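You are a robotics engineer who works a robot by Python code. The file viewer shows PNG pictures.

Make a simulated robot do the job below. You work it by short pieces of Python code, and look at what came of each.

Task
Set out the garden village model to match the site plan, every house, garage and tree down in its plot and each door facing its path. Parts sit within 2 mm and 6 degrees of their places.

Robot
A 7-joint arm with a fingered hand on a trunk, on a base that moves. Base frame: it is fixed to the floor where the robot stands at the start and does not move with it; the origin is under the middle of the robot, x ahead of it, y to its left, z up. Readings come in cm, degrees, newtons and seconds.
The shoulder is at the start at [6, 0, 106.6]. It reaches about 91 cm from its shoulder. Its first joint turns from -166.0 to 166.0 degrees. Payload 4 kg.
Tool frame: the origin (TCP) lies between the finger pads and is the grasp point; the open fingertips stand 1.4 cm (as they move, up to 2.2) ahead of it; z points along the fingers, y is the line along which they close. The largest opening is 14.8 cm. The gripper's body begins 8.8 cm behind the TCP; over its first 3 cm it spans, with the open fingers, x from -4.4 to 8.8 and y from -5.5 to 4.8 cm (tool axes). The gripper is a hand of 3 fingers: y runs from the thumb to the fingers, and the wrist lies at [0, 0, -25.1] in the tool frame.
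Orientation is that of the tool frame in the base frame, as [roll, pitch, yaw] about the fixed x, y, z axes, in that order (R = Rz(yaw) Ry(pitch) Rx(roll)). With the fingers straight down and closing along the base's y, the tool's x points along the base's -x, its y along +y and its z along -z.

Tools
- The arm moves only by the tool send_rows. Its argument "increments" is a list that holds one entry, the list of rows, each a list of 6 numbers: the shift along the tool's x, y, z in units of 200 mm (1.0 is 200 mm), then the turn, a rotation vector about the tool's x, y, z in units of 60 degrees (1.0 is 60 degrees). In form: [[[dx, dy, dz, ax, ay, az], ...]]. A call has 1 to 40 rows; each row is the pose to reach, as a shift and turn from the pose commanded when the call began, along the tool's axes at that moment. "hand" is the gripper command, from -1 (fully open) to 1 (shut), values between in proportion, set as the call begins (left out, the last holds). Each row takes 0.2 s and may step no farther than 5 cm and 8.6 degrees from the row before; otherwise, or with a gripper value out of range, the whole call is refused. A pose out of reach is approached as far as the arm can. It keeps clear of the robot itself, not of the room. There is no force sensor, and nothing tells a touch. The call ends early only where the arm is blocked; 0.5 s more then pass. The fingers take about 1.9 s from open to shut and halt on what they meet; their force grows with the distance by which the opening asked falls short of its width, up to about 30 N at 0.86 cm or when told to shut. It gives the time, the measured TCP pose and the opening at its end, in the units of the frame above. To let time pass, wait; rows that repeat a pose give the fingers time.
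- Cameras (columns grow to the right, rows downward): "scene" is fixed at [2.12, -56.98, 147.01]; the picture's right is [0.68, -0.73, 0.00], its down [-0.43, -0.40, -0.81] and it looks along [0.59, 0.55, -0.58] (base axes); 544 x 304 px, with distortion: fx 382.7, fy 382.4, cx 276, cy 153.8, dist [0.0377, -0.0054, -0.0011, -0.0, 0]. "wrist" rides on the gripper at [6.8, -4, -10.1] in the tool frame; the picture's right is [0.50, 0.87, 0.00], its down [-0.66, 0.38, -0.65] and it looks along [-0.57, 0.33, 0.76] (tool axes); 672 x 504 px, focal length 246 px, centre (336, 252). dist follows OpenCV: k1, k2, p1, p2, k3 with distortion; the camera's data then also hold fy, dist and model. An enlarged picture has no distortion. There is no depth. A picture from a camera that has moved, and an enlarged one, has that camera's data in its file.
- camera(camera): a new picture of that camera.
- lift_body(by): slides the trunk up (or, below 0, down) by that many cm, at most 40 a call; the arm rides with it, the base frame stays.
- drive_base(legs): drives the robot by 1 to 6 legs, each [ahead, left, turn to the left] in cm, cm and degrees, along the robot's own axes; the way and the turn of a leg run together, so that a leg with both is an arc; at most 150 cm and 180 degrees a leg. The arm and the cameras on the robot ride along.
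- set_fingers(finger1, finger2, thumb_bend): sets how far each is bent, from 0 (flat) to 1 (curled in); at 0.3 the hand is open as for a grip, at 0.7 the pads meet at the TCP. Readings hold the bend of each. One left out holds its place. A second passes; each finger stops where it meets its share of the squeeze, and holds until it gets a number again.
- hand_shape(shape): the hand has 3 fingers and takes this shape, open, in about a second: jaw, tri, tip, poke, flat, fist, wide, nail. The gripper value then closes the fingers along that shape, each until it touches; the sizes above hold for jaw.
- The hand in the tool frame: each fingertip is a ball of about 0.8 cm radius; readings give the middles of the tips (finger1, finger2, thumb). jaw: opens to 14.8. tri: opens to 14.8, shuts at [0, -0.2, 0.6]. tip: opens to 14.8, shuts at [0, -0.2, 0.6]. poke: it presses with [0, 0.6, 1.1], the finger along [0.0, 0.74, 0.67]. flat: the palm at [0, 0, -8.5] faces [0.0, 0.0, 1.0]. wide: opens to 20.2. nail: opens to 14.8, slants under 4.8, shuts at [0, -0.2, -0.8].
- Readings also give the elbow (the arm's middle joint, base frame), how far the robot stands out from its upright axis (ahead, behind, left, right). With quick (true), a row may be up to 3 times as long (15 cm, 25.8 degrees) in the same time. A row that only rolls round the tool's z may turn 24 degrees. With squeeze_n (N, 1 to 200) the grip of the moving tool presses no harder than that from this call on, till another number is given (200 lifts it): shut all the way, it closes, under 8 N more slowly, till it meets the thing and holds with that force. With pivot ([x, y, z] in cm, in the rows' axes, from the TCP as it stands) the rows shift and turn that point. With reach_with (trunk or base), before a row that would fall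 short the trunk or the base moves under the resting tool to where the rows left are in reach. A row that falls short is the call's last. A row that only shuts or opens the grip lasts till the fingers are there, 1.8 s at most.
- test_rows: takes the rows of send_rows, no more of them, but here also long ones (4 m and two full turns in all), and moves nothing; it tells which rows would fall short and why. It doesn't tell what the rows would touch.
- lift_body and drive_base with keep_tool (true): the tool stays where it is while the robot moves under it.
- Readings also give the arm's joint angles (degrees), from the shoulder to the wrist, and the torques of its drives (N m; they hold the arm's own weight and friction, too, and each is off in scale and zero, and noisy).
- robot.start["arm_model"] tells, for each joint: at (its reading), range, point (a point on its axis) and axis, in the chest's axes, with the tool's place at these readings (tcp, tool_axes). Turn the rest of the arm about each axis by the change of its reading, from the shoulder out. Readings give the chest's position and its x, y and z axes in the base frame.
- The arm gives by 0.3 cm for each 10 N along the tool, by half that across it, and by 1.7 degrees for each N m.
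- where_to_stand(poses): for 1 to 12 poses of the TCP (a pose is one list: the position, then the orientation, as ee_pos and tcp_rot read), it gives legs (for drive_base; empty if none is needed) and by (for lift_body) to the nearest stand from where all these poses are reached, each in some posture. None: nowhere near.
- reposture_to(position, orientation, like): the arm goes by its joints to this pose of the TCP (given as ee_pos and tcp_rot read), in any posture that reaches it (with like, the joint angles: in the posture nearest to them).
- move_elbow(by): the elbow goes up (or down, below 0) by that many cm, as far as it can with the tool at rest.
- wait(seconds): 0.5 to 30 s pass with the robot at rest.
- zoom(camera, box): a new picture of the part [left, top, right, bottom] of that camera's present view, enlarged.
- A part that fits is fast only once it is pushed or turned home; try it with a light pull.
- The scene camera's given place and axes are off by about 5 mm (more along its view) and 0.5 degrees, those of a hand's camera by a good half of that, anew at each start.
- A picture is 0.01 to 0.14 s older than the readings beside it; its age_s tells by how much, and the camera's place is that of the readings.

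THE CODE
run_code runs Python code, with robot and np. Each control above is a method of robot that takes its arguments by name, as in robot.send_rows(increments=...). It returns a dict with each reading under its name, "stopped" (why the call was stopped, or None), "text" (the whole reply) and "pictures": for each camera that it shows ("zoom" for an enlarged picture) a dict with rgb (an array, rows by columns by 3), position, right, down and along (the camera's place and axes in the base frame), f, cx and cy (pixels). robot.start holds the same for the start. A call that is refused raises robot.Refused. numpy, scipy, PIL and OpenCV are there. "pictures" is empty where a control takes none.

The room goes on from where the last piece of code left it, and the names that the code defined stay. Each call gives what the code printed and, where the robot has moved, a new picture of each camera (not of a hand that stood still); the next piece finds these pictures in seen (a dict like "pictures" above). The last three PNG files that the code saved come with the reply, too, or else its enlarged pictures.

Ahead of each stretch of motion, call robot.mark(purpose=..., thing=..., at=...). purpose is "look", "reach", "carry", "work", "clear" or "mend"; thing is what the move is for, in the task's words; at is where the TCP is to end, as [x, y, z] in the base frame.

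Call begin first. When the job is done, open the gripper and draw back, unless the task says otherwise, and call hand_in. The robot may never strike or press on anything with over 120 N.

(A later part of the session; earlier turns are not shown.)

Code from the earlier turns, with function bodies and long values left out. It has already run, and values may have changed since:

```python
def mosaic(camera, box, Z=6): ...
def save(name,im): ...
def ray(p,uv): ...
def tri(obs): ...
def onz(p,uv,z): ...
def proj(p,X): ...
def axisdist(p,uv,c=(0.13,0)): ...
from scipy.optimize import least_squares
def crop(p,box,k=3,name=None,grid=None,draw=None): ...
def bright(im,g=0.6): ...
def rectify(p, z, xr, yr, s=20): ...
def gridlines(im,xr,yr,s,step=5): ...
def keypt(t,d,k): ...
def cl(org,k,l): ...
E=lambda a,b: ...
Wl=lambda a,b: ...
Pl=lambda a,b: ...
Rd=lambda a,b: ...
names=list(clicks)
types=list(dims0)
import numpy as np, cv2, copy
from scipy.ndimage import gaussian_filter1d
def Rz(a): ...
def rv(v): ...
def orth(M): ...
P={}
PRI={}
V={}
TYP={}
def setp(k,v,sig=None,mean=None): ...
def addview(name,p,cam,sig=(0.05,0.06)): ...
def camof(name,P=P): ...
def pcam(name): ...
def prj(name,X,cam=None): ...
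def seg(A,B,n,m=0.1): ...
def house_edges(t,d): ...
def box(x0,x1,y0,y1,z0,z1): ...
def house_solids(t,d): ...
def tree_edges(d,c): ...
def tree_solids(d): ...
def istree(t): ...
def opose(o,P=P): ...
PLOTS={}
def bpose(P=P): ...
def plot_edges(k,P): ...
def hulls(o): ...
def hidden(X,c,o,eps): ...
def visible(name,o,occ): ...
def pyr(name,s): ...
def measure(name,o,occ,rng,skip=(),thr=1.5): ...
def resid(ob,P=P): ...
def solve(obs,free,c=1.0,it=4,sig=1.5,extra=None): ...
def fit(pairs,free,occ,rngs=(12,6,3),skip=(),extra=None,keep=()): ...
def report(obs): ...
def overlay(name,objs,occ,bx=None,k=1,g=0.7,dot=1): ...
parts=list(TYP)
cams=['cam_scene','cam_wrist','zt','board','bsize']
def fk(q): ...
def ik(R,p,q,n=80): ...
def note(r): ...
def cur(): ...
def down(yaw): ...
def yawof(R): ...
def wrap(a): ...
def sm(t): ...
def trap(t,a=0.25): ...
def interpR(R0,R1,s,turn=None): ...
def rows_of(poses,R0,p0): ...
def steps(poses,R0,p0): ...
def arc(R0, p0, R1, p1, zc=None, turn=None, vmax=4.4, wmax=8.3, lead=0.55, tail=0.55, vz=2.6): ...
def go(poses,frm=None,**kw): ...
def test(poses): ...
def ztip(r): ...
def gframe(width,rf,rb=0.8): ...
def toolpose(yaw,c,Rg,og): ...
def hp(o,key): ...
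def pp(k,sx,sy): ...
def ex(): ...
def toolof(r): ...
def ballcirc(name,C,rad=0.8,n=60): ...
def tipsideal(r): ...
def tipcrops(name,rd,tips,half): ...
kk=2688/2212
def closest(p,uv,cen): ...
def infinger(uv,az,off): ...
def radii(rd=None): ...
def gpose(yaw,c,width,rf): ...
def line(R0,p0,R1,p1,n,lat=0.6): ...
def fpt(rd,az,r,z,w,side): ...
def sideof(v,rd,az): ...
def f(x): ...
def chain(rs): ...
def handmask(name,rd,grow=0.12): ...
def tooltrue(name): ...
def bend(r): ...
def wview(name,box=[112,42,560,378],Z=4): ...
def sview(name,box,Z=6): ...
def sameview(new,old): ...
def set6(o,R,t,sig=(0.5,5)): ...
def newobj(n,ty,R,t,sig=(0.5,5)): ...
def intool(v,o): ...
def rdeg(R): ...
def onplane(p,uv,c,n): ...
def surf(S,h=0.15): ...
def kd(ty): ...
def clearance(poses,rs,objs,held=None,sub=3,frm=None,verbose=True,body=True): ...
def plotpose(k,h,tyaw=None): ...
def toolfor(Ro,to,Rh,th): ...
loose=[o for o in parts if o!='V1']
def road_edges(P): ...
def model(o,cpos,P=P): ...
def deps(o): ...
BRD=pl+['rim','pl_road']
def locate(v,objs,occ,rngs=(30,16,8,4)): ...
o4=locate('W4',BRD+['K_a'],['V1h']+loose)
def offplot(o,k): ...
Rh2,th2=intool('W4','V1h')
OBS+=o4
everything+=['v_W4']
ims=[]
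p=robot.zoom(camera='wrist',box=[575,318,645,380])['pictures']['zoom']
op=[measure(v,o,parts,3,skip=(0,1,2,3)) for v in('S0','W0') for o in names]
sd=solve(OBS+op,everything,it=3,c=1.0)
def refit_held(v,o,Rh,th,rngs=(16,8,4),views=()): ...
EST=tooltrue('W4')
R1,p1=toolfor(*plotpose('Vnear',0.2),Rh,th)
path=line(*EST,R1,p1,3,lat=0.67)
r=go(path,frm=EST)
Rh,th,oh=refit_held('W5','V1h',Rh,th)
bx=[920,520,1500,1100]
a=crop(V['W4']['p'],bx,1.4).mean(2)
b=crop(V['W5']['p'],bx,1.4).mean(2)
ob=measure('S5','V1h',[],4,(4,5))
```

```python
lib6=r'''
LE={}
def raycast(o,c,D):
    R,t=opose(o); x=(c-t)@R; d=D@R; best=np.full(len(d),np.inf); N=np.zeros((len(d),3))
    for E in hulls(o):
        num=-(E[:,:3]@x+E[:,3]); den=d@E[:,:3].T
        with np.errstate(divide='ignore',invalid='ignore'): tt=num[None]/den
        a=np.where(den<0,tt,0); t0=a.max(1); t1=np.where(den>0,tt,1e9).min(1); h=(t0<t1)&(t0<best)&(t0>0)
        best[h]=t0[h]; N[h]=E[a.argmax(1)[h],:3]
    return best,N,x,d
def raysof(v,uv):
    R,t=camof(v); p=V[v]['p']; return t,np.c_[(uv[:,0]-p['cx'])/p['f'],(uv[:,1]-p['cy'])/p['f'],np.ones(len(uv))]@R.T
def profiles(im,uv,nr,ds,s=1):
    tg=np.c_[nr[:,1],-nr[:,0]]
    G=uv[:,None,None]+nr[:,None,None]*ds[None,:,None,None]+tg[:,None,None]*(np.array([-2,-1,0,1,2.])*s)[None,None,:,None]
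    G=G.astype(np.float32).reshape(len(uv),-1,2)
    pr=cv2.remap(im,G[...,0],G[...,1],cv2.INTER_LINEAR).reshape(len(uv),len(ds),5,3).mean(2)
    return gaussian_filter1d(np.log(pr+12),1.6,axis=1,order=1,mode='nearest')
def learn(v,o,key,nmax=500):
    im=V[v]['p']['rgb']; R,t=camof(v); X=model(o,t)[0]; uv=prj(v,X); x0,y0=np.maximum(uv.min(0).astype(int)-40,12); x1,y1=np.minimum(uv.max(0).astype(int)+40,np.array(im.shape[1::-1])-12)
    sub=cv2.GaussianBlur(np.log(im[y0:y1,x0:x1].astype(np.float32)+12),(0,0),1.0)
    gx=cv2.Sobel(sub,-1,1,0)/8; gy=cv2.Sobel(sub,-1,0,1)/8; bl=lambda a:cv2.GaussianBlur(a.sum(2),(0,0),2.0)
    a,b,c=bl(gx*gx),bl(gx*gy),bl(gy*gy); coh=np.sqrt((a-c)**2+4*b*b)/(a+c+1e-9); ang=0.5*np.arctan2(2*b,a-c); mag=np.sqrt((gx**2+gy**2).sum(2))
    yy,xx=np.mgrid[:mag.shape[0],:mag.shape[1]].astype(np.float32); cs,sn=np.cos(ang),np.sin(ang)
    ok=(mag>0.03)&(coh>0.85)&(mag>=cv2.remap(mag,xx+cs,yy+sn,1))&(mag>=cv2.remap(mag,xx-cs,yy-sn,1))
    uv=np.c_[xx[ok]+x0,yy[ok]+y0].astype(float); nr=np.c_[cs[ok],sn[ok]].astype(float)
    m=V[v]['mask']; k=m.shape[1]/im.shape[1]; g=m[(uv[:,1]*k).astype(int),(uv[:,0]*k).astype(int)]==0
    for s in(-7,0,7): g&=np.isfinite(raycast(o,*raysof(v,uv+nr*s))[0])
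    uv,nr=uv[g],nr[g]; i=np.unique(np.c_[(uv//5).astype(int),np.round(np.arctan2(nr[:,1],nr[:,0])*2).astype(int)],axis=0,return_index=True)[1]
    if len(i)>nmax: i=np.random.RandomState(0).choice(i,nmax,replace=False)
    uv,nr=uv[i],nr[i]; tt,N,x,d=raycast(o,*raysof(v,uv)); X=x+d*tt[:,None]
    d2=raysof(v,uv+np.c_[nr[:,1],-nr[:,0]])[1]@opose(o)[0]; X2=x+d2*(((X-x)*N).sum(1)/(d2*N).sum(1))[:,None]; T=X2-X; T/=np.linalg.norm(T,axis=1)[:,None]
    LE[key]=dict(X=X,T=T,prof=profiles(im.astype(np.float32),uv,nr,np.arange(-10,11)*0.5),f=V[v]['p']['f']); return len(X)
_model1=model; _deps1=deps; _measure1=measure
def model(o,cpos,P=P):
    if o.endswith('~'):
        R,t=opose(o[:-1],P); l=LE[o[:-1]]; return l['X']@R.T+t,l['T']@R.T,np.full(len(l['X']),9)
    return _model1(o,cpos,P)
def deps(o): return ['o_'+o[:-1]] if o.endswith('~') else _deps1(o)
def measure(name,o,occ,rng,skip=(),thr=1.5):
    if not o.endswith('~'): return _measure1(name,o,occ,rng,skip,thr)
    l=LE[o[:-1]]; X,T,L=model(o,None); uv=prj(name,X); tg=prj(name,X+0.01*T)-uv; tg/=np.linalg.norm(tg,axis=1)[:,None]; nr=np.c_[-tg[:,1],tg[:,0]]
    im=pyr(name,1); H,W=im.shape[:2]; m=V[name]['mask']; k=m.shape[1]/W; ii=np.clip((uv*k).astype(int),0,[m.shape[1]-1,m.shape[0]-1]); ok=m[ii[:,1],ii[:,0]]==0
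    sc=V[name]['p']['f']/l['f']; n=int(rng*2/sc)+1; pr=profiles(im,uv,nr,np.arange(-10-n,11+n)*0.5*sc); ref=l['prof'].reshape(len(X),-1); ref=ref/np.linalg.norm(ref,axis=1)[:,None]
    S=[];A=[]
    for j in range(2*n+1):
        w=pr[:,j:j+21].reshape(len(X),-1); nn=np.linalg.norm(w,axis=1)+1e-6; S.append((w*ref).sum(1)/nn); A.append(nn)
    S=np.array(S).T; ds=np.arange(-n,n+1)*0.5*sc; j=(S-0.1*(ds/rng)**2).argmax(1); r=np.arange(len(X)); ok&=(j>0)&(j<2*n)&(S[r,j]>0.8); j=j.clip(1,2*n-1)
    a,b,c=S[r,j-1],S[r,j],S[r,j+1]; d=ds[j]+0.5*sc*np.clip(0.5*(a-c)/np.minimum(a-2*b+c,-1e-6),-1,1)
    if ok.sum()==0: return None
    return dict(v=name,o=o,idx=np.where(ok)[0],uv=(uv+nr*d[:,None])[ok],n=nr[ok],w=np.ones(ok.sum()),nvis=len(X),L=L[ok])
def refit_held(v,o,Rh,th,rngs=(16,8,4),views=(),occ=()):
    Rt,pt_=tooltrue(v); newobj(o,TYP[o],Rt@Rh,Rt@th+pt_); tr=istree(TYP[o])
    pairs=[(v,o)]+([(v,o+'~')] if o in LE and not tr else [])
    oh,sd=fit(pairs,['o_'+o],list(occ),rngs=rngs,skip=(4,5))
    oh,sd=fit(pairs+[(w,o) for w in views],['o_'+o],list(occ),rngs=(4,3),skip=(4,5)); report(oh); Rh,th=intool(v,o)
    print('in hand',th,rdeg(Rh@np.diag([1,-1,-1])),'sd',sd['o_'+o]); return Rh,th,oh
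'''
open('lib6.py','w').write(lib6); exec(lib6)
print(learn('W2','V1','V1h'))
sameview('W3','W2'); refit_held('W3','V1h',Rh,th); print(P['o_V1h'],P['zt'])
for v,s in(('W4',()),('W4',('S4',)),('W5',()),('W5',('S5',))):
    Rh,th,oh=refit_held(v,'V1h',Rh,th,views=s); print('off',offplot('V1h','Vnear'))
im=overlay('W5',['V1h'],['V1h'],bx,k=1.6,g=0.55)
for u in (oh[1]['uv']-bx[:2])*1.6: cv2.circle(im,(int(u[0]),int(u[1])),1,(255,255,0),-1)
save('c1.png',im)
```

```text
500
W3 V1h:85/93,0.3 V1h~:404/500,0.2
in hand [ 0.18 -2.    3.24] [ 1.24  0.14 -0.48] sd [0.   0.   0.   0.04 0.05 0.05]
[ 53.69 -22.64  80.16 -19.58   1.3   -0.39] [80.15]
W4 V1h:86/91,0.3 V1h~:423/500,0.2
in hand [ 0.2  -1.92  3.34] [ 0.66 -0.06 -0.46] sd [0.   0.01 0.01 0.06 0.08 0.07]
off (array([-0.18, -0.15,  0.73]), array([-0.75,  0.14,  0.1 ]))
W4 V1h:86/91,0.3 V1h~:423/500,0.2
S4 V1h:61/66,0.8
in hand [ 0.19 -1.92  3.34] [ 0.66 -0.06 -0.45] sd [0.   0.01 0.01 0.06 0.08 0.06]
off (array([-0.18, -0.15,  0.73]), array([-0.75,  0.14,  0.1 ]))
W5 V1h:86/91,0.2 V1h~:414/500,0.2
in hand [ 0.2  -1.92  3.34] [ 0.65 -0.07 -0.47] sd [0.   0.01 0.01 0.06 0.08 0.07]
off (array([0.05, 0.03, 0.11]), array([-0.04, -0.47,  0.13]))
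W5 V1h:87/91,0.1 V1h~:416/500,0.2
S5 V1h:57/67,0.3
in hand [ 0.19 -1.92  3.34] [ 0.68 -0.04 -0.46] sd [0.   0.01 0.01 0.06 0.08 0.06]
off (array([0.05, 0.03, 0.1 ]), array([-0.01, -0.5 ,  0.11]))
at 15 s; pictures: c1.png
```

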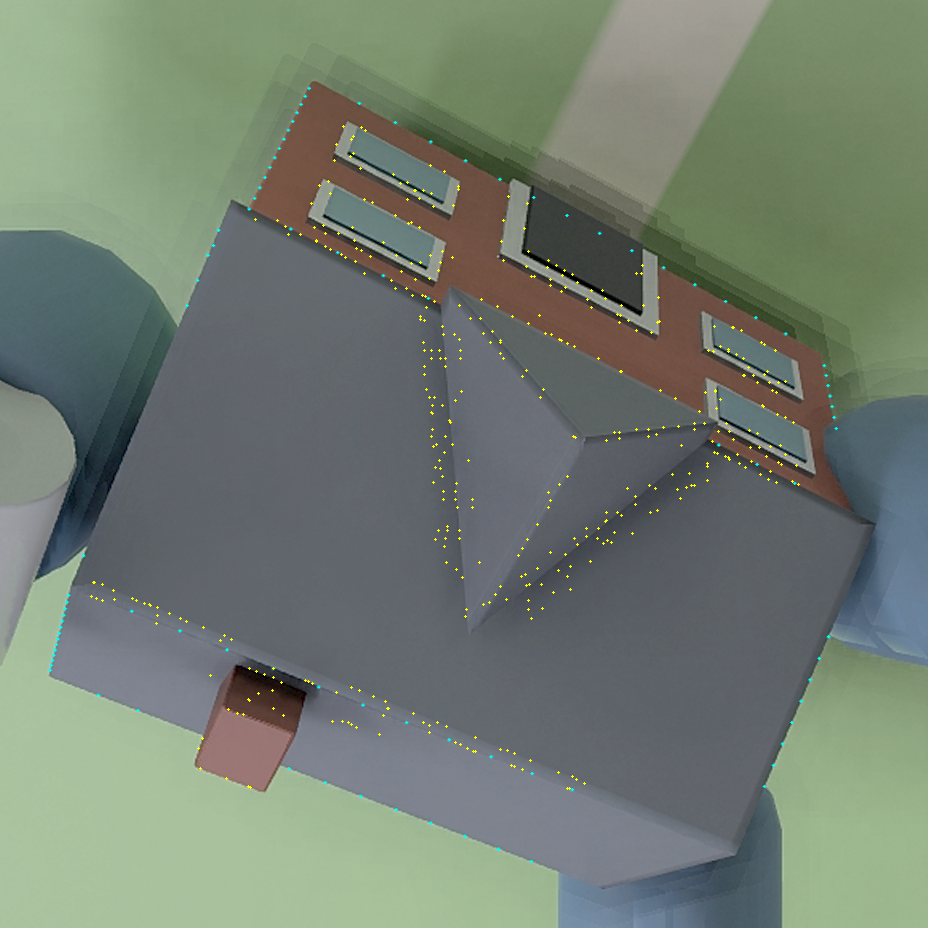

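```python
EST=tooltrue('W5'); Ra,pa=toolfor(*plotpose('Vnear',0.1),Rh,th); R1,p1=toolfor(*plotpose('Vnear',-0.5),Rh,th); print(pa-EST[1])
path=[(Ra,pa)]+[(R1,pa+(p1-pa)*s) for s in(0.15,0.55,1.0)]
r=go(path,frm=EST); print(r['bend'],radii(),r['joint torques'])
def blank(): save('blank.png',np.zeros((4,4,3),np.uint8))
wview('W6',[0,0,672,336],Z=4); o6=locate('W6',BRD,['V1h']+loose)
Rh,th,oh=refit_held('W6','V1h',Rh,th); print('off',offplot('V1h','Vnear')); print('tool err',tooltrue('W6')[1]-p1,rdeg(tooltrue('W6')[0]@R1.T))
save('c1.png',overlay('W6',['V1h']+BRD,['V1h'],[700,300,1700,1200],k=1))
```

```text
[-0.02 -0.03 -0.  ]
rows 4 stopped None pos err [ 0.25 -0.13 -0.09] rot err [-0.01  0.15  0.12] q [-43.5, 43.5, -31.9, 96.4, 28.1, 48.8, 94.7] chest [0.14, 0.01, 106.58] t 16.1
[0.63, 0.63, 0.49] [2.06 2.07 4.87] [0.34, -16.07, -2.57, -4.94, 0.07, -0.13, -0.07]
W6 pl_Cend:36/40,0.1 pl_Bnear:32/40,0.2 pl_GnearR:20/22,0.1 pl_O4:11/11,0.2 rim:17/17,0.1 pl_road:119/140,0.1
view corr [-0.03  0.03 -0.06 -0.04 -0.01 -0.04] sd [0.01 0.01 0.   0.01 0.03 0.01]
W6 V1h:84/89,0.2 V1h~:417/500,0.2
in hand [ 0.19 -1.92  3.34] [ 0.64 -0.06 -0.45] sd [0.   0.01 0.01 0.06 0.08 0.07]
off (array([-0.  , -0.05, -0.4 ]), array([-0.09,  0.22,  0.09]))
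tool err [ 0.01 -0.05  0.1 ] [-0.04  0.2   0.1 ]
at 16 s; pictures: scene, wrist, c1.png
```

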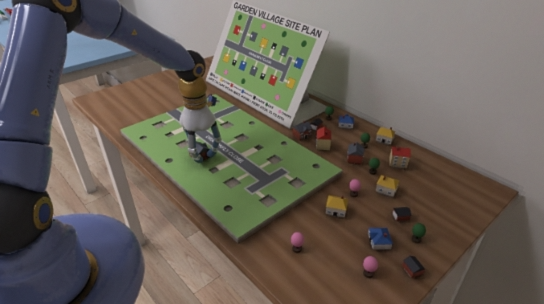

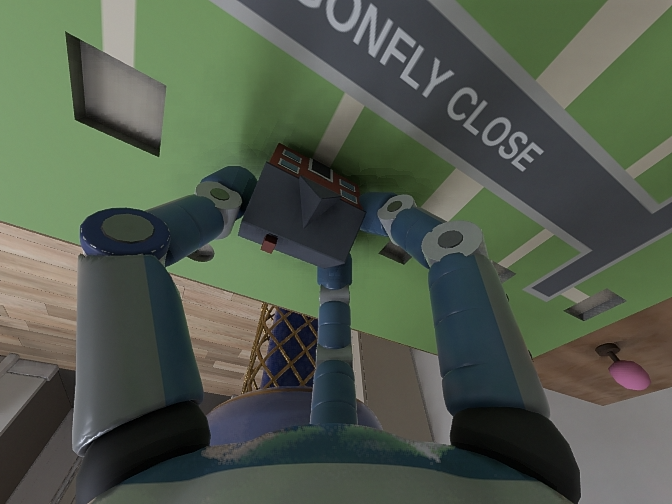

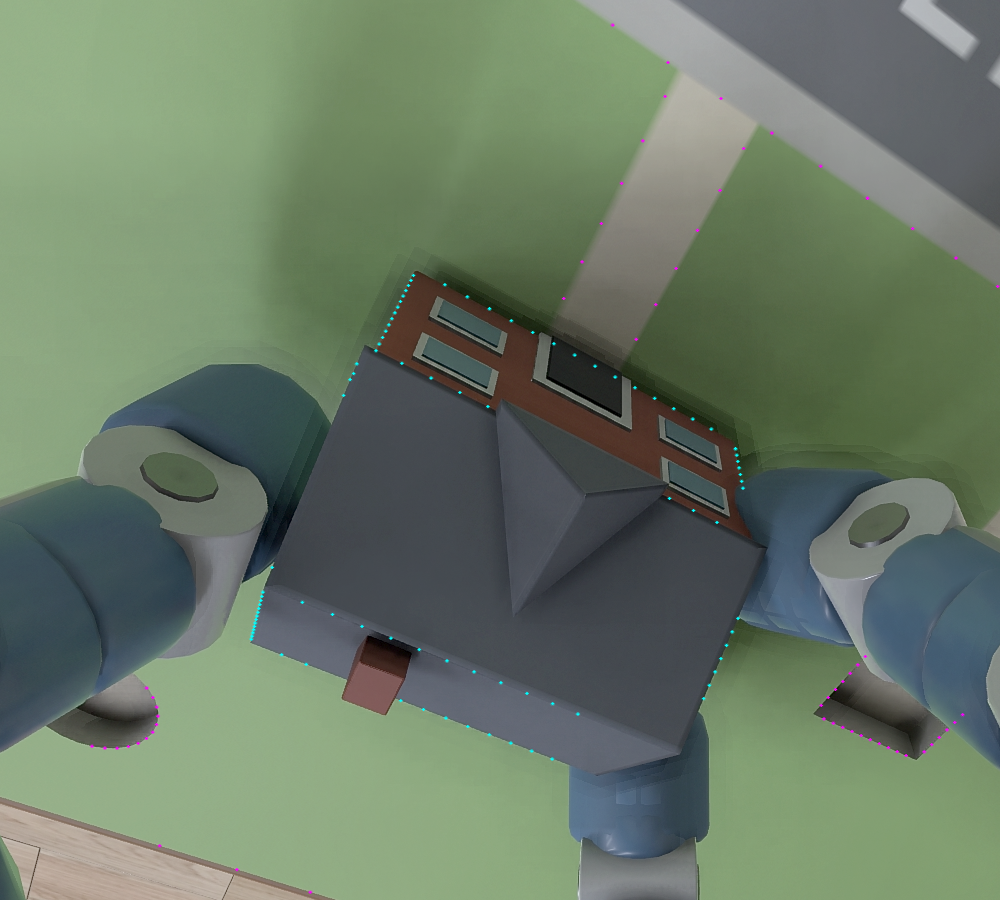

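```python
BODY=np.array([[0,0,-12.6,4.3]]+[[3.2*np.cos(a),3.2*np.sin(a),-10.6,2.0] for a in np.radians([30,150,270])]+[[0,0,-15.5,3.8],[0,0,-18,3.6],[0,0,-21,3.6],[0,0,-25.1,4.3],[7.3,-4.2,-11.2,2.2],[5.5,-3.2,-13,1.5]])
sil=[('W2',np.array(u)/.8) for u in[(945,466),(900,464),(860,466),(825,475),(803,497),(794,535),(800,565),(820,585),(870,602),(915,608)]]+[('S2',np.array(u)/2) for u in[(828,808),(790,823),(755,847),(741,885),(748,915),(770,935),(802,941),(840,928),(885,900)]]
Rt,pt_=tooltrue('W2'); e=np.array([.866,.5,0])
def f(x):
    r,z,al,rho,c=x; ax=-e*np.sin(np.radians(al))+np.array([0,0,np.cos(np.radians(al))]); E0=e*r+[0,0,z]; res=[]
    for v,uv in sil:
        o,d=ray(pcam(v),uv); o=Rt.T@(o-pt_); d=Rt.T@d; t=(E0-o)@d+np.linspace(-2.5,2.5,400); X=o+t[:,None]*d-E0; a=X@ax; rr=np.linalg.norm(X-a[:,None]*ax,axis=1)
        q=np.c_[rr-(rho-c),a+c]; res.append((np.linalg.norm(np.maximum(q,0),axis=1)+np.minimum(q.max(1),0)).min()-c)
    return res
s=least_squares(f,[2,1.1,45,1,0.6]); r_,z_,al,rho,c_=s.x; print(s.x,np.std(s.fun),'lowest z',z_-c_*np.cos(np.radians(al))+(rho-c_)*np.sin(np.radians(al))+c_,'innermost r',r_+c_*np.sin(np.radians(al))-(rho-c_)*np.cos(np.radians(al))-c_)
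WID={'villa':(2.0,2.3),'cottage':(2.0,2.3),'bung':(2.0,2.3),'town':(2.0,2.3),'garage':(1.6,1.4)}
GH={'villa':2.4,'cottage':2.1,'bung':1.65,'town':3.0,'garage':1.6}
def grasp(ty,k,tx=0,ty_=0,rf=None,gh=None):
    # k: tool yaw relative to the door's direction. Returns the part's pose in the tool frame and the finger radii at grip
    w=2*WID[ty][1 if k%180==0 else 0]; half=WID[ty][0 if k%180==0 else 1]
    if rf is None: rf=1.7 if half>1.9 else (1.35 if half>1.5 else 1.15)
    span=(w+1.3)/np.cos(np.radians(tx)); rt=span-0.5*rf
    R=down(k)@rv([0,ty_,0])@rv([tx,0,0]); p=np.array([0,0,GH[ty] if gh is None else gh])-R@[0,(0.5*rf-rt)/2,0.65]
    return R.T,-R.T@p,np.array([rf,rf,rt])
def opened(rs): return rs+[0.95,0.95,0.6]
def reach(R,p,stand):
    w=p+R@[0,0,-25.1]; return np.linalg.norm(w-stand)
F=np.array([32,0,115.5]); print(P['zt'])
for o in names[1:]:
    print(o,P['o_'+o])
    for k in(0,90,180,270):
        Rh_,th_,rs=grasp(TYP[o],k); R,p=toolfor(*opose(o),Rh_,th_)
        c=clearance([(R,p)],opened(rs),[q for q in loose if q!=o],sub=1,verbose=False); c={a:b[0] for a,b in c.items() if a!='table'}
        print('   k',k,'yaw %4.0f'%yawof(R),'reach %.1f'%reach(R,p,F),c)
blank()
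```

```text
[ 2.06  1.5  45.98  1.01  0.94] 0.03640330534390768 lowest z 1.8351306941781225 innermost r 1.746953766090452
[80.15]
C1 [  62.42  -21.08 -152.35]
   k 0 yaw -152 reach 36.0 {}
   k 90 yaw  -62 reach 37.0 {}
   k 180 yaw   28 reach 39.6 {'K_c': 1.44}
   k 270 yaw  118 reach 38.6 {'K_c': 1.2}
B1 [ 60.98 -33.86 134.76]
   k 0 yaw  135 reach 45.2 {'G1': 1.75}
   k 90 yaw -135 reach 43.5 {'K_b': 1.83}
   k 180 yaw  -45 reach 45.5 {'G2': 1.08, 'K_b': 1.45}
   k 270 yaw   45 reach 47.0 {'G2': 1.49, 'G1': 1.97}
G1 [ 71.23 -33.63 139.95]
   k 0 yaw  140 reach 52.3 {'O_a': 0.79}
   k 90 yaw -130 reach 50.6 {'B1': 1.44}
   k 180 yaw  -40 reach 52.3 {'B1': 1.54, 'O_a': 1.9}
   k 270 yaw   50 reach 53.9 {'O_a': 1.98}
G2 [ 58.94 -42.81  63.05]
   k 0 yaw   63 reach 52.4 {'O_a': 1.65}
   k 90 yaw  153 reach 50.4 {'O_a': 1.57}
   k 180 yaw -117 reach 50.0 {}
   k 270 yaw  -27 reach 52.1 {'B1': 1.72}
V2 [  82.21    6.38 -104.78]
   k 0 yaw -105 reach 49.2 {'G3': 0.71, 'board': 0.78}
   k 90 yaw  -15 reach 50.5 {'T1': 0.77, 'plan': 1.22, 'board': 1.44}
   k 180 yaw   75 reach 53.1 {'G3': 0.21, 'plan': 0.82, 'T1': 0.96, 'board': 1.12}
   k 270 yaw  165 reach 51.8 {'plan': 0.89, 'T1': 1.01, 'G3': 1.31}
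G3 [  89.15    6.18 -172.19]
   k 0 yaw -172 reach 58.0 {'plan': 0.05, 'V2': 0.27}
   k 90 yaw  -82 reach 56.4 {'V2': -0.05, 'T1': 1.11, 'plan': 1.12, 'O_d': 1.52}
   k 180 yaw    8 reach 58.1 {'plan': 0.28, 'T1': 1.19, 'V2': 1.53, 'B2': 1.73}
   k 270 yaw   98 reach 59.7 {'V2': -0.43, 'plan': 0.38, 'B2': 1.72}
T1 [ 82.2   -1.94 127.17]
   k 0 yaw  127 reach 52.3 {'V2': 0.19}
   k 90 yaw -143 reach 49.6 {'V2': 0.18, 'board': 1.58}
   k 180 yaw  -53 reach 49.1 {'board': 1.37}
   k 270 yaw   37 reach 51.8 {}
B2 [96.98 -0.01 31.65]
   k 0 yaw   32 reach 66.6 {'wall': 1.52, 'O_d': 1.58}
   k 90 yaw  122 reach 67.0 {'O_d': -0.2, 'wall': 1.73}
   k 180 yaw -148 reach 64.4 {'O_d': -0.68}
   k 270 yaw  -58 reach 64.0 {'wall': 0.83}
C2 [  97.97  -13.79 -164.2 ]
   k 0 yaw -164 reach 66.9 {'O_c': -0.02}
   k 90 yaw  -74 reach 66.2 {'O_c': -0.03, 'wall': 0.16}
   k 180 yaw   16 reach 68.8 {'wall': -1.13}
   k 270 yaw  106 reach 69.4 {'wall': 0.13}
V3 [ 83.2  -12.57 -57.76]
   k 0 yaw  -58 reach 51.8 {'O_b': -0.53}
   k 90 yaw   32 reach 54.5 {'O_b': -0.51, 'O_c': 1.78}
   k 180 yaw  122 reach 54.7 {'O_c': 1.2}
   k 270 yaw -148 reach 51.9 {}
T2 [ 89.85 -22.72  30.97]
   k 0 yaw   31 reach 64.2 {}
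   k 90 yaw  121 reach 63.6 {}
   k 180 yaw -149 reach 60.9 {'O_b': 0.98}
   k 270 yaw  -59 reach 61.4 {'O_b': 1.34}
C3 [ 77.55 -26.15  14.57]
   k 0 yaw   15 reach 54.5 {}
   k 90 yaw  105 reach 54.3 {'O_b': 0.39}
   k 180 yaw -165 reach 51.6 {'O_b': 0.28, 'K_c': 0.86}
   k 270 yaw  -75 reach 51.8 {'K_c': 1.21}
at 16 s; pictures: none, as the robot has not moved
```

```python
GH={'villa':2.4,'cottage':2.15,'bung':1.78,'town':3.1,'garage':1.75}
for k,v in PLOTS.items(): newobj('@'+k,v[2],*plotpose(k,-0.6))
for pk,v in PLOTS.items():
    if v[0]=='T': continue
    print(pk)
    for k in(0,90,180,270):
        Rh_,th_,rs=grasp(v[2],k); R,p=toolfor(*plotpose(pk,-0.6),Rh_,th_)
        c=clearance([(R,p)],opened(rs),['@'+q for q in PLOTS if q!=pk],sub=1,verbose=False); c={a:b[0] for a,b in c.items() if a!='table' and b[0]<1.5}
        print('   k',k,'yaw %4.0f'%yawof(R),'reach %.1f'%reach(R,p,F),c)
blank()
```

```text
Tfar
   k 0 yaw  -95 reach 54.7 {'@O1': 0.77}
   k 90 yaw   -5 reach 54.5 {}
   k 180 yaw   85 reach 57.2 {'@O1': 1.1}
   k 270 yaw  175 reach 57.3 {}
VfarL
   k 0 yaw   85 reach 47.5 {'@K1': 0.41, 'board': 1.1}
   k 90 yaw  175 reach 47.1 {'board': 1.1}
   k 180 yaw  -95 reach 44.4 {'board': 1.1}
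   k 270 yaw   -5 reach 44.8 {'@K1': 0.87, 'board': 1.1}
Cfar
   k 0 yaw  175 reach 41.0 {'board': 0.85, '@Gfar': 1.35}
   k 90 yaw  -95 reach 38.4 {'board': 0.85}
   k 180 yaw   -5 reach 38.9 {'board': 0.85, '@Gfar': 1.47}
   k 270 yaw   85 reach 41.4 {'board': 0.85}
Gfar
   k 0 yaw  175 reach 37.6 {'@VfarR': 0.01, 'board': 0.44, '@Cfar': 0.98}
   k 90 yaw  -95 reach 35.6 {'board': 0.43, '@VfarR': 0.99, '@Cfar': 1.11}
   k 180 yaw   -5 reach 36.7 {'board': 0.44, '@Cfar': 0.5, '@VfarR': 0.94, '@O2': 0.99}
   k 270 yaw   85 reach 38.7 {'board': 0.43, '@O2': 0.96}
VfarR
   k 0 yaw  175 reach 35.0 {'board': 1.1}
   k 90 yaw  -95 reach 32.8 {'board': 1.1}
   k 180 yaw   -5 reach 34.3 {'board': 1.1, '@Gfar': 1.42}
   k 270 yaw   85 reach 36.3 {'board': 1.1, '@O2': 1.35}
Bend
   k 0 yaw   85 reach 34.3 {'board': 0.48}
   k 90 yaw  175 reach 32.0 {'board': 0.48}
   k 180 yaw  -95 reach 30.3 {'board': 0.48}
   k 270 yaw   -5 reach 32.7 {'board': 0.48}
Cend
   k 0 yaw   85 reach 24.7 {'board': 0.85}
   k 90 yaw  175 reach 22.4 {'board': 0.85}
   k 180 yaw  -95 reach 20.8 {'board': 0.85}
   k 270 yaw   -5 reach 23.3 {'board': 0.85}
Cnear
   k 0 yaw   -5 reach 46.4 {'board': 0.85, '@GnearL': 1.28, '@K2': 1.36}
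   k 90 yaw   85 reach 49.0 {'board': 0.85}
   k 180 yaw  175 reach 50.2 {'board': 0.85, '@GnearL': 1.15}
   k 270 yaw  -95 reach 47.6 {'board': 0.85, '@K2': 1.09}
GnearL
   k 0 yaw   -5 reach 40.4 {'@Cnear': 0.33, 'board': 0.44, '@Bnear': 0.86}
   k 90 yaw   85 reach 42.3 {'board': 0.43, '@Cnear': 0.94, '@Bnear': 1.1}
   k 180 yaw  175 reach 42.8 {'board': 0.44, '@Bnear': 0.62, '@Cnear': 0.79, '@K2': 0.82}
   k 270 yaw  -95 reach 40.9 {'board': 0.43, '@K2': 0.78}
Bnear
   k 0 yaw   -5 reach 33.9 {'board': 0.48, '@GnearL': 0.96, '@O4': 1.13}
   k 90 yaw   85 reach 36.6 {'board': 0.48}
   k 180 yaw  175 reach 37.4 {'board': 0.48, '@GnearL': 1.12, '@Vnear': 1.24}
   k 270 yaw  -95 reach 34.7 {'board': 0.48, '@O4': 1.08}
Vnear
   k 0 yaw   -5 reach 26.9 {'board': 1.1}
   k 90 yaw   85 reach 29.6 {'board': 1.1}
   k 180 yaw  175 reach 30.0 {'board': 1.1, '@O4': 1.36, '@GnearR': 1.43}
   k 270 yaw  -95 reach 27.3 {'board': 1.1, '@O4': 1.26}
GnearR
   k 0 yaw   -5 reach 22.6 {'@Vnear': 0.02, 'board': 0.44, '@Tnear': 0.85}
   k 90 yaw   85 reach 24.7 {'board': 0.43, '@Tnear': 0.75, '@Vnear': 0.99}
   k 180 yaw  175 reach 24.1 {'@Tnear': -0.29, 'board': 0.44, '@Vnear': 0.94}
   k 270 yaw  -95 reach 22.1 {'board': 0.43}
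Tnear
   k 0 yaw   -5 reach 19.7 {}
   k 90 yaw   85 reach 21.8 {}
   k 180 yaw  175 reach 20.8 {}
   k 270 yaw  -95 reach 18.5 {}
at 16 s; pictures: none, as the robot has not moved
```

```python
EST=tooltrue('W6'); R1,p1=EST[0],EST[1]+[0,0.02,-0.2]
r=go([(R1,p1)],frm=EST)
robot.mark(purpose='clear',thing='villa',at=[float(v) for v in p1])
r=note(robot.set_fingers(finger1=bend(3.0),finger2=bend(3.0),thumb_bend=bend(5.7))); print(r['bend'],radii())
wview('W7',[0,0,672,336],Z=4); o7=locate('W7',BRD,['V1h']+loose)
def check_seated(v,o,k,views=(),occ=()):
    newobj(o,TYP[o],*plotpose(k,-0.6)); pairs=[(v,o)]+([(v,o+'~')] if o in LE else [])
    oh,sd=fit(pairs,['o_'+o],list(occ),rngs=(16,8,4),skip=(4,5)); oh,sd=fit(pairs+[(w,o) for w in views],['o_'+o],list(occ),rngs=(4,3),skip=(4,5)); report(oh); print('seated',k,offplot(o,k))
check_seated('W7','V1h','Vnear'); print('tool err',tooltrue('W7')[1]-p1)
save('c1.png',overlay('W7',['V1h']+BRD,['V1h'],[700,300,1700,1200],k=0.8))
```

```text
rows 1 stopped None pos err [ 0.1   0.04 -0.12] rot err [ 0.02 -0.15  0.02] q [-43.6, 43.7, -31.7, 96.5, 28.3, 48.4, 94.7] chest [0.12, 0.0, 106.59] t 16.6
[0.59, 0.59, 0.44] [2.75 2.86 5.85]
W7 pl_Cend:36/40,0.1 pl_Bnear:32/40,0.2 pl_GnearR:26/26,0.3 pl_O4:25/25,0.3 rim:14/14,0.1 pl_road:119/137,0.1
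view corr [-0.19  0.08 -0.1  -0.05  0.04 -0.1 ] sd [0.01 0.01 0.   0.01 0.03 0.01]
W7 V1h:109/113,0.2 V1h~:427/500,0.2
seated Vnear (array([-0.05,  0.05, -0.55]), array([-0.07,  0.01, -0.01]))
tool err [-0.07  0.07 -0.13]
at 18 s; pictures: scene, wrist, c1.png
```

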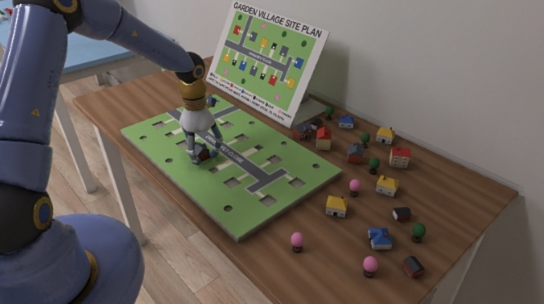

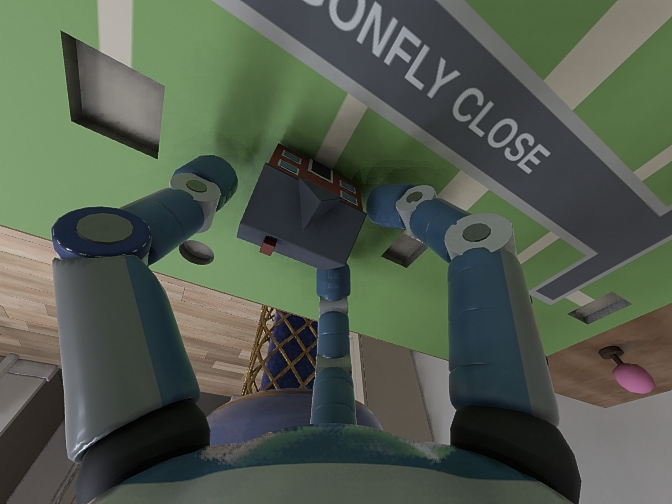

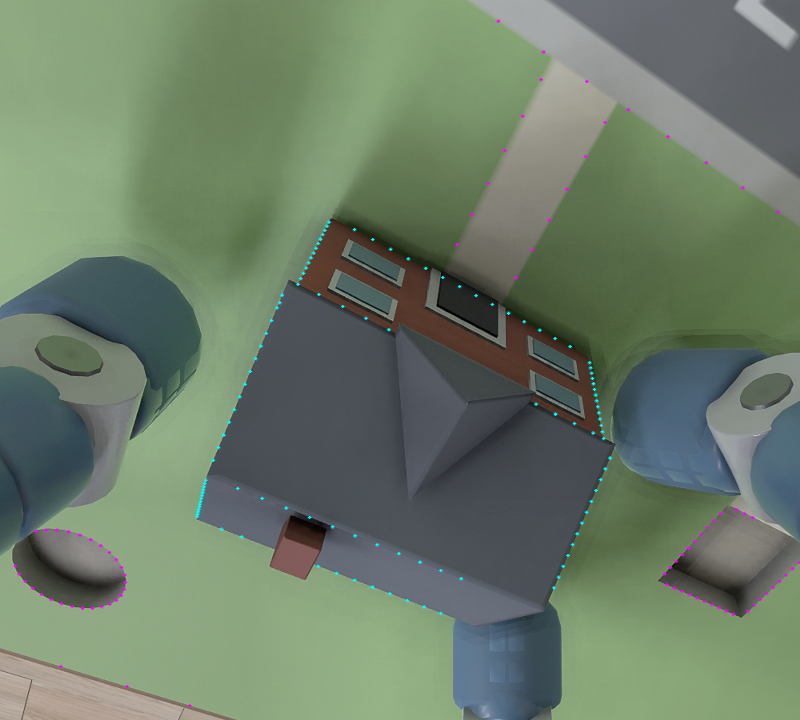

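```python
placed=['V1h']
EST=tooltrue('W7'); q=P['o_O_b']; print(q)
R1=down(10); p1=np.array([q[0]-25,q[1],91.5])
path=arc(*EST,R1,p1,lead=0.55,vz=2.2); print(len(path),steps(path,*EST)); clearance(path,radii(),loose+placed,frm=EST)
robot.mark(purpose='reach',thing='oak tree',at=[float(q[0]),float(q[1]),84.0])
r=go(path,frm=EST)
r=note(robot.lift_body(by=8.8)); print(r['text'])
wview('W8',[0,168,672,504],Z=3); save('c1.png',bright(V['W8']['p']['rgb'],0.8))
```

```text
[ 82.01 -19.43  -0.  ]
15 (np.float64(4.115454311462989), np.float64(1.6682024346575626))
clear {'V1h': (0.04, 0), 'board': (1.53, 0)}
rows 15 stopped None pos err [-0.14 -0.01 -0.22] rot err [ 0.06  0.21 -0.  ] q [1.1, 45.0, -32.2, 79.4, 24.9, 62.8, 42.9] chest [0.15, -0.01, 106.61] t 21.2
clock: 22.9
ee_pos: [56.85, -19.47, 99.98]
tcp_rot: [180.0, 0.2, 9.9]
finger_gap: 6.31
shape: fingers
bend: [0.58, 0.58, 0.44]
fingertips: [[2.56, 1.45, 0.54], [-2.63, 1.49, 0.59], [0.06, -5.85, 0.61]]
joint angles: [0.7, 45.0, -32.6, 79.7, 25.2, 62.7, 42.8]
joint torques: [0.04, -17.53, -2.8, -6.13, 0.0, 0.07, -0.03]
elbow: [32.17, -2.59, 137.06]
trunk travel left (down, up): [-58.9, 0.1]
robot x, y, heading: [0.15, 0.18, 0.1]
stands out: [65.5, 28.5, 31.2, 26.1]
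chest position: [-0.03, -0.02, 115.36]
chest axes: [[1.0, 0.0, -0.0001], [0.0, 1.0, 0.0], [0.0001, 0.0, 1.0]]
at 23 s; pictures: scene, wrist
```

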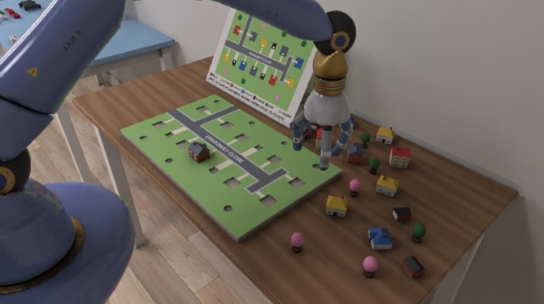

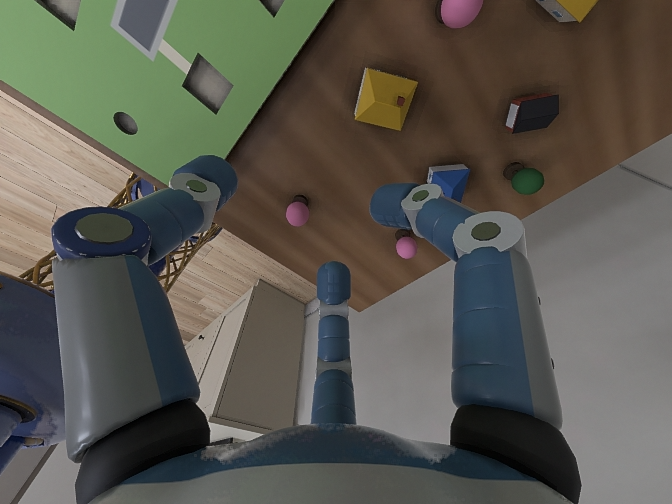

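```python
tl=[('W4',np.array((630,705))/.6),('W4',np.array((600,850))/.6),('W4',np.array((583,925))/.6)]+[('W1',np.array(u)*kk) for u in[(590,1080),(625,1000),(665,935),(685,885),(820,1330),(850,1200),(900,1060),(950,940)]]
s=least_squares(lambda x:[closest(pcam(v),uv,x[:2])[0]-x[2] for v,uv in tl],[-12,0,13]); print(s.x,s.fun,[closest(pcam(v),uv,s.x[:2])[1] for v,uv in tl])
w4=pcam('W4')
for uv in[(500,985),(580,930),(700,908),(880,950),(912,1000)]:
    print(uv,[onz(w4,np.array(uv)/.6,z)[:2] for z in(74,76,78,80,82,84)])
sview('S8',[170,125,240,175]); oh,sd=fit([('S8','V1h')],['o_V1h'],[],rngs=(4,3),skip=(4,5)); report(oh); print(offplot('V1h','Vnear'),sd)
save('c2.png',bright(cv2.resize(V['W8']['p']['rgb'],None,fx=0.7,fy=0.7,interpolation=cv2.INTER_AREA),0.8))
```

```text
[-13.03  -0.23  13.35] [ 0.56 -0.15 -0.27 -1.32 -0.13  0.11  1.2  -0.14 -0.91 -0.26  1.31] [np.float64(39.168188222578166), np.float64(61.11544125761957), np.float64(69.58737240818162), np.float64(63.35048835495663), np.float64(55.46671745133446), np.float64(47.36987728549956), np.float64(40.94741059999822), np.float64(77.20551568815577), np.float64(66.75032058370394), np.float64(51.7774426765456), np.float64(34.33555659877088)]
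(500, 985) [array([-21.77,  19.09]), array([-14.35,  19.22]), array([-6.93, 19.35]), array([ 0.49, 19.49]), array([ 7.91, 19.62]), array([15.33, 19.75])]
(580, 930) [array([-3.32, 14.11]), array([ 2.4, 14.7]), array([ 8.11, 15.29]), array([13.83, 15.88]), array([19.55, 16.47]), array([25.27, 17.07])]
(700, 908) [array([5.38, 5.37]), array([10.3 ,  6.77]), array([15.22,  8.16]), array([20.13,  9.56]), array([25.05, 10.96]), array([29.97, 12.35])]
(880, 950) [array([  2.03, -14.89]), array([  7.25, -11.63]), array([12.48, -8.36]), array([17.71, -5.1 ]), array([22.93, -1.84]), array([28.16,  1.43])]
(912, 1000) [array([-11.27, -26.97]), array([ -4.82, -22.6 ]), array([  1.63, -18.22]), array([  8.08, -13.84]), array([14.53, -9.46]), array([20.98, -5.09])]
S8 V1h:169/174,0.1
(array([-0.01,  0.13, -0.63]), array([-0.09, -0.06, -0.04])) {'o_V1h': array([0.12, 0.2 , 0.16, 0.27, 0.29, 0.38])}
at 23 s; pictures: c2.png
```

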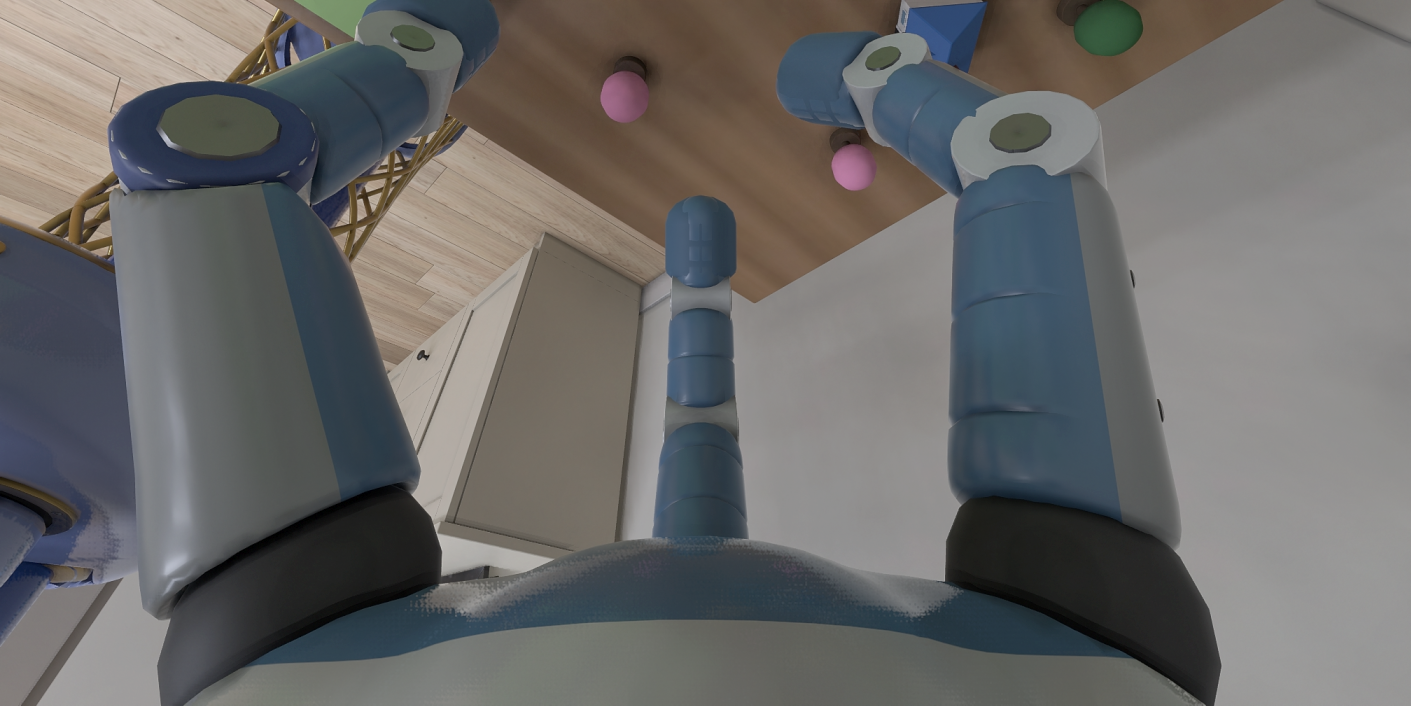

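```python
r=note(robot.drive_base(legs=[[25,0,0]])); print(r['text'])
```

```text
clock: 25.6
ee_pos: [81.88, -19.66, 99.99]
tcp_rot: [179.8, 0.1, 9.7]
finger_gap: 6.31
shape: fingers
bend: [0.58, 0.58, 0.44]
fingertips: [[2.56, 1.45, 0.54], [-2.63, 1.49, 0.59], [0.06, -5.85, 0.61]]
joint angles: [0.7, 45.0, -32.6, 79.7, 25.2, 62.7, 42.8]
joint torques: [0.4, -16.86, -2.61, -6.15, 0.02, 0.07, -0.04]
elbow: [56.98, -2.27, 137.07]
trunk travel left (down, up): [-58.9, 0.1]
robot x, y, heading: [25.03, -0.21, -0.4]
stands out: [65.6, 31.8, 31.2, 26.2]
chest position: [25.14, -0.01, 115.46]
chest axes: [[1.0, -0.0034, -0.0004], [0.0034, 1.0, 0.0], [0.0004, 0.0, 1.0]]
at 26 s; pictures: scene, wrist
```

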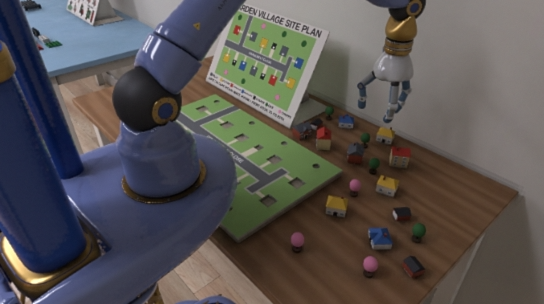

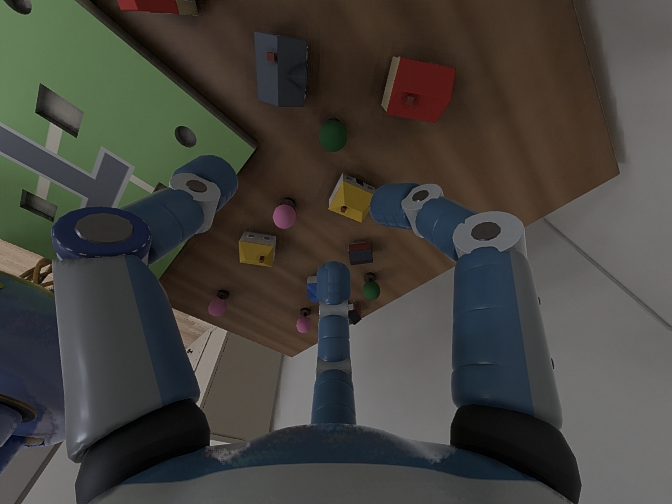

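```python
wview('W9',[0,0,672,378],Z=4); o9=locate('W9',BRD+loose,loose+placed,rngs=(16,8,4))
PRI['v_W9']=(np.zeros(6),np.array([.12]*3+[.15]*3)); OBS+=o9; everything+=['v_W9']
sd=solve(OBS+op,everything,it=2,c=1.0); [print(k,P[k],sd[k]) for k in cams+['v_W9']]
def treegrasp(o,yaw,dz=0.0):
    Ro,to=opose(o); R=down(yaw) if np.isscalar(yaw) else yaw; return R,to+[0,0,P['d_'+TYP[o]][2]+dz]-R@[0,0,0.75]
for yaw in range(-10,80,10):
    print(yaw,clearance([treegrasp('O_b',yaw)],[3.0]*3,loose+placed,sub=1,verbose=False))
save('o1.png',overlay('W9',BRD+loose,loose+placed,k=0.55))
```

```text
W9 pl_VfarR:36/40,0.3 pl_Tnear:22/26,0.1 pl_O2:11/11,1.1 pl_O3:32/32,0.5 rim:16/19,0.4 pl_road:66/70,0.4 C1:170/188,0.3 B1:35/36,0.3 G1:141/159,0.5 G2:92/96,0.2 T1:50/78,0.9 V3:106/122,0.5 T2:134/147,0.4 C3:134/154,0.4 K_a:89/100,0.2 K_b:81/94,0.3 K_c:85/87,0.5 O_a:90/96,0.5 O_b:38/64,1.3
view corr [-0.02  0.18  0.13  0.02 -0.02  0.  ] sd [0.01 0.01 0.01 0.01 0.02 0.01]
cam_scene [-0.04 -0.71  0.71 -0.48  0.12 -0.1 ] [0.13 0.25 0.19 0.01 0.1  0.07]
cam_wrist [ 0.14 -0.06  0.38  0.23  0.22  0.26] [0.08 0.2  0.24 0.06 0.09 0.1 ]
zt [80.16] [0.31]
board [59.66 17.41 81.93 -4.75] [0.09 0.07 0.31 0.12]
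bsize [18.   29.99] [0.01 0.01]
v_W9 [-0.02  0.12  0.1   0.   -0.    0.  ] [0.06 0.08 0.05 0.06 0.06 0.06]
-10 {'V3': (-0.32, 0), 'T2': (0.63, 0), 'O_b': (0.86, 0), 'C3': (1.83, 0)}
0 {'V3': (-0.35, 0), 'T2': (0.15, 0), 'O_b': (0.86, 0), 'C3': (1.31, 0)}
10 {'V3': (-0.06, 0), 'T2': (0.17, 0), 'O_b': (0.86, 0), 'C3': (0.88, 0)}
20 {'V3': (0.49, 0), 'T2': (0.52, 0), 'C3': (0.67, 0), 'O_b': (0.86, 0)}
30 {'C3': (0.76, 0), 'O_b': (0.86, 0), 'T2': (1.03, 0), 'V3': (1.17, 0)}
40 {'O_b': (0.86, 0), 'C3': (1.12, 0), 'T2': (1.68, 0), 'V3': (1.73, 0)}
50 {'O_b': (0.86, 0), 'C3': (1.61, 0)}
60 {'O_b': (0.86, 0)}
70 {'O_b': (0.86, 0), 'V3': (1.38, 0)}
at 26 s; pictures: o1.png
```

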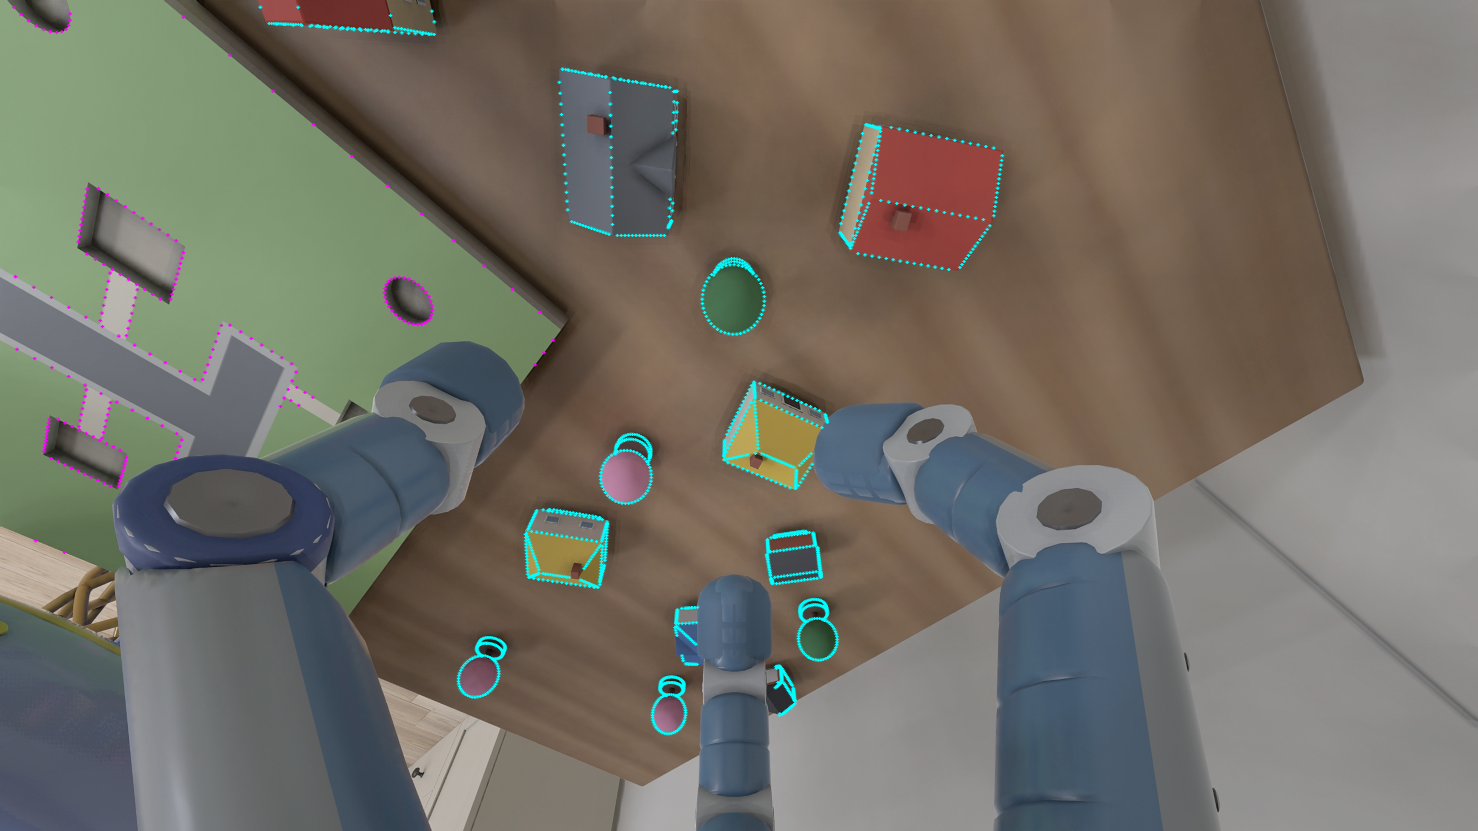

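```python
def handval(r): return float(1-2*(2*(r-0.8))/14.8)
EST=tooltrue('W9'); R1,p1=treegrasp('O_b',52); path=line(*EST,R1,p1,12,lat=0.62); print(steps(path,*EST)); clearance(path,[3.0]*3,loose+placed,frm=EST)
robot.mark(purpose='reach',thing='oak tree',at=[float(v) for v in p1])
r=go(path,frm=EST,hand=handval(3.0),squeeze_n=6); print(radii(),r['fingertips'])
wview('W10',[0,0,672,336],Z=4); o10=locate('W10',BRD+[o for o in loose],loose+placed,rngs=(24,12,6,4))
print('tool err',tooltrue('W10')[1]-p1,rdeg(tooltrue('W10')[0]@R1.T),'tree in tool',intool('W10','O_b')[1])
save('o1.png',overlay('W10',BRD+loose,loose+placed,k=0.55))
```

```text
(np.float64(1.9972058182741776), np.float64(8.448778694662826))
clear {'O_b': (0.86, 11), 'C3': (1.71, 11)}
rows 12 stopped None pos err [-0.03  0.19 -0.14] rot err [-0.36  0.03  0.1 ] q [9.3, 58.6, -17.6, 81.0, 21.5, 43.6, 3.3] chest [25.09, -0.01, 115.46] t 28.3
[2.94 2.96 3.08] [[2.56, 1.45, 0.54], [-2.54, 1.52, 0.48], [0.01, -3.08, 0.65]]
W10 rim:11/11,0.3 C1:73/78,0.2 G1:6/7,0.8 C2:21/26,1.1 V3:69/71,0.3 T2:9/9,0.5 C3:97/116,0.3 O_b:54/80,1.0 O_c:12/22,0.9
view corr [-0.04  0.08 -0.04 -0.03  0.02  0.03] sd [0.   0.01 0.   0.03 0.01 0.01]
tool err [-0.01  0.03 -0.01] [-0.3   0.   -0.04] tree in tool [-0.    0.01  3.88]
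at 28 s; pictures: scene, wrist, o1.png
```

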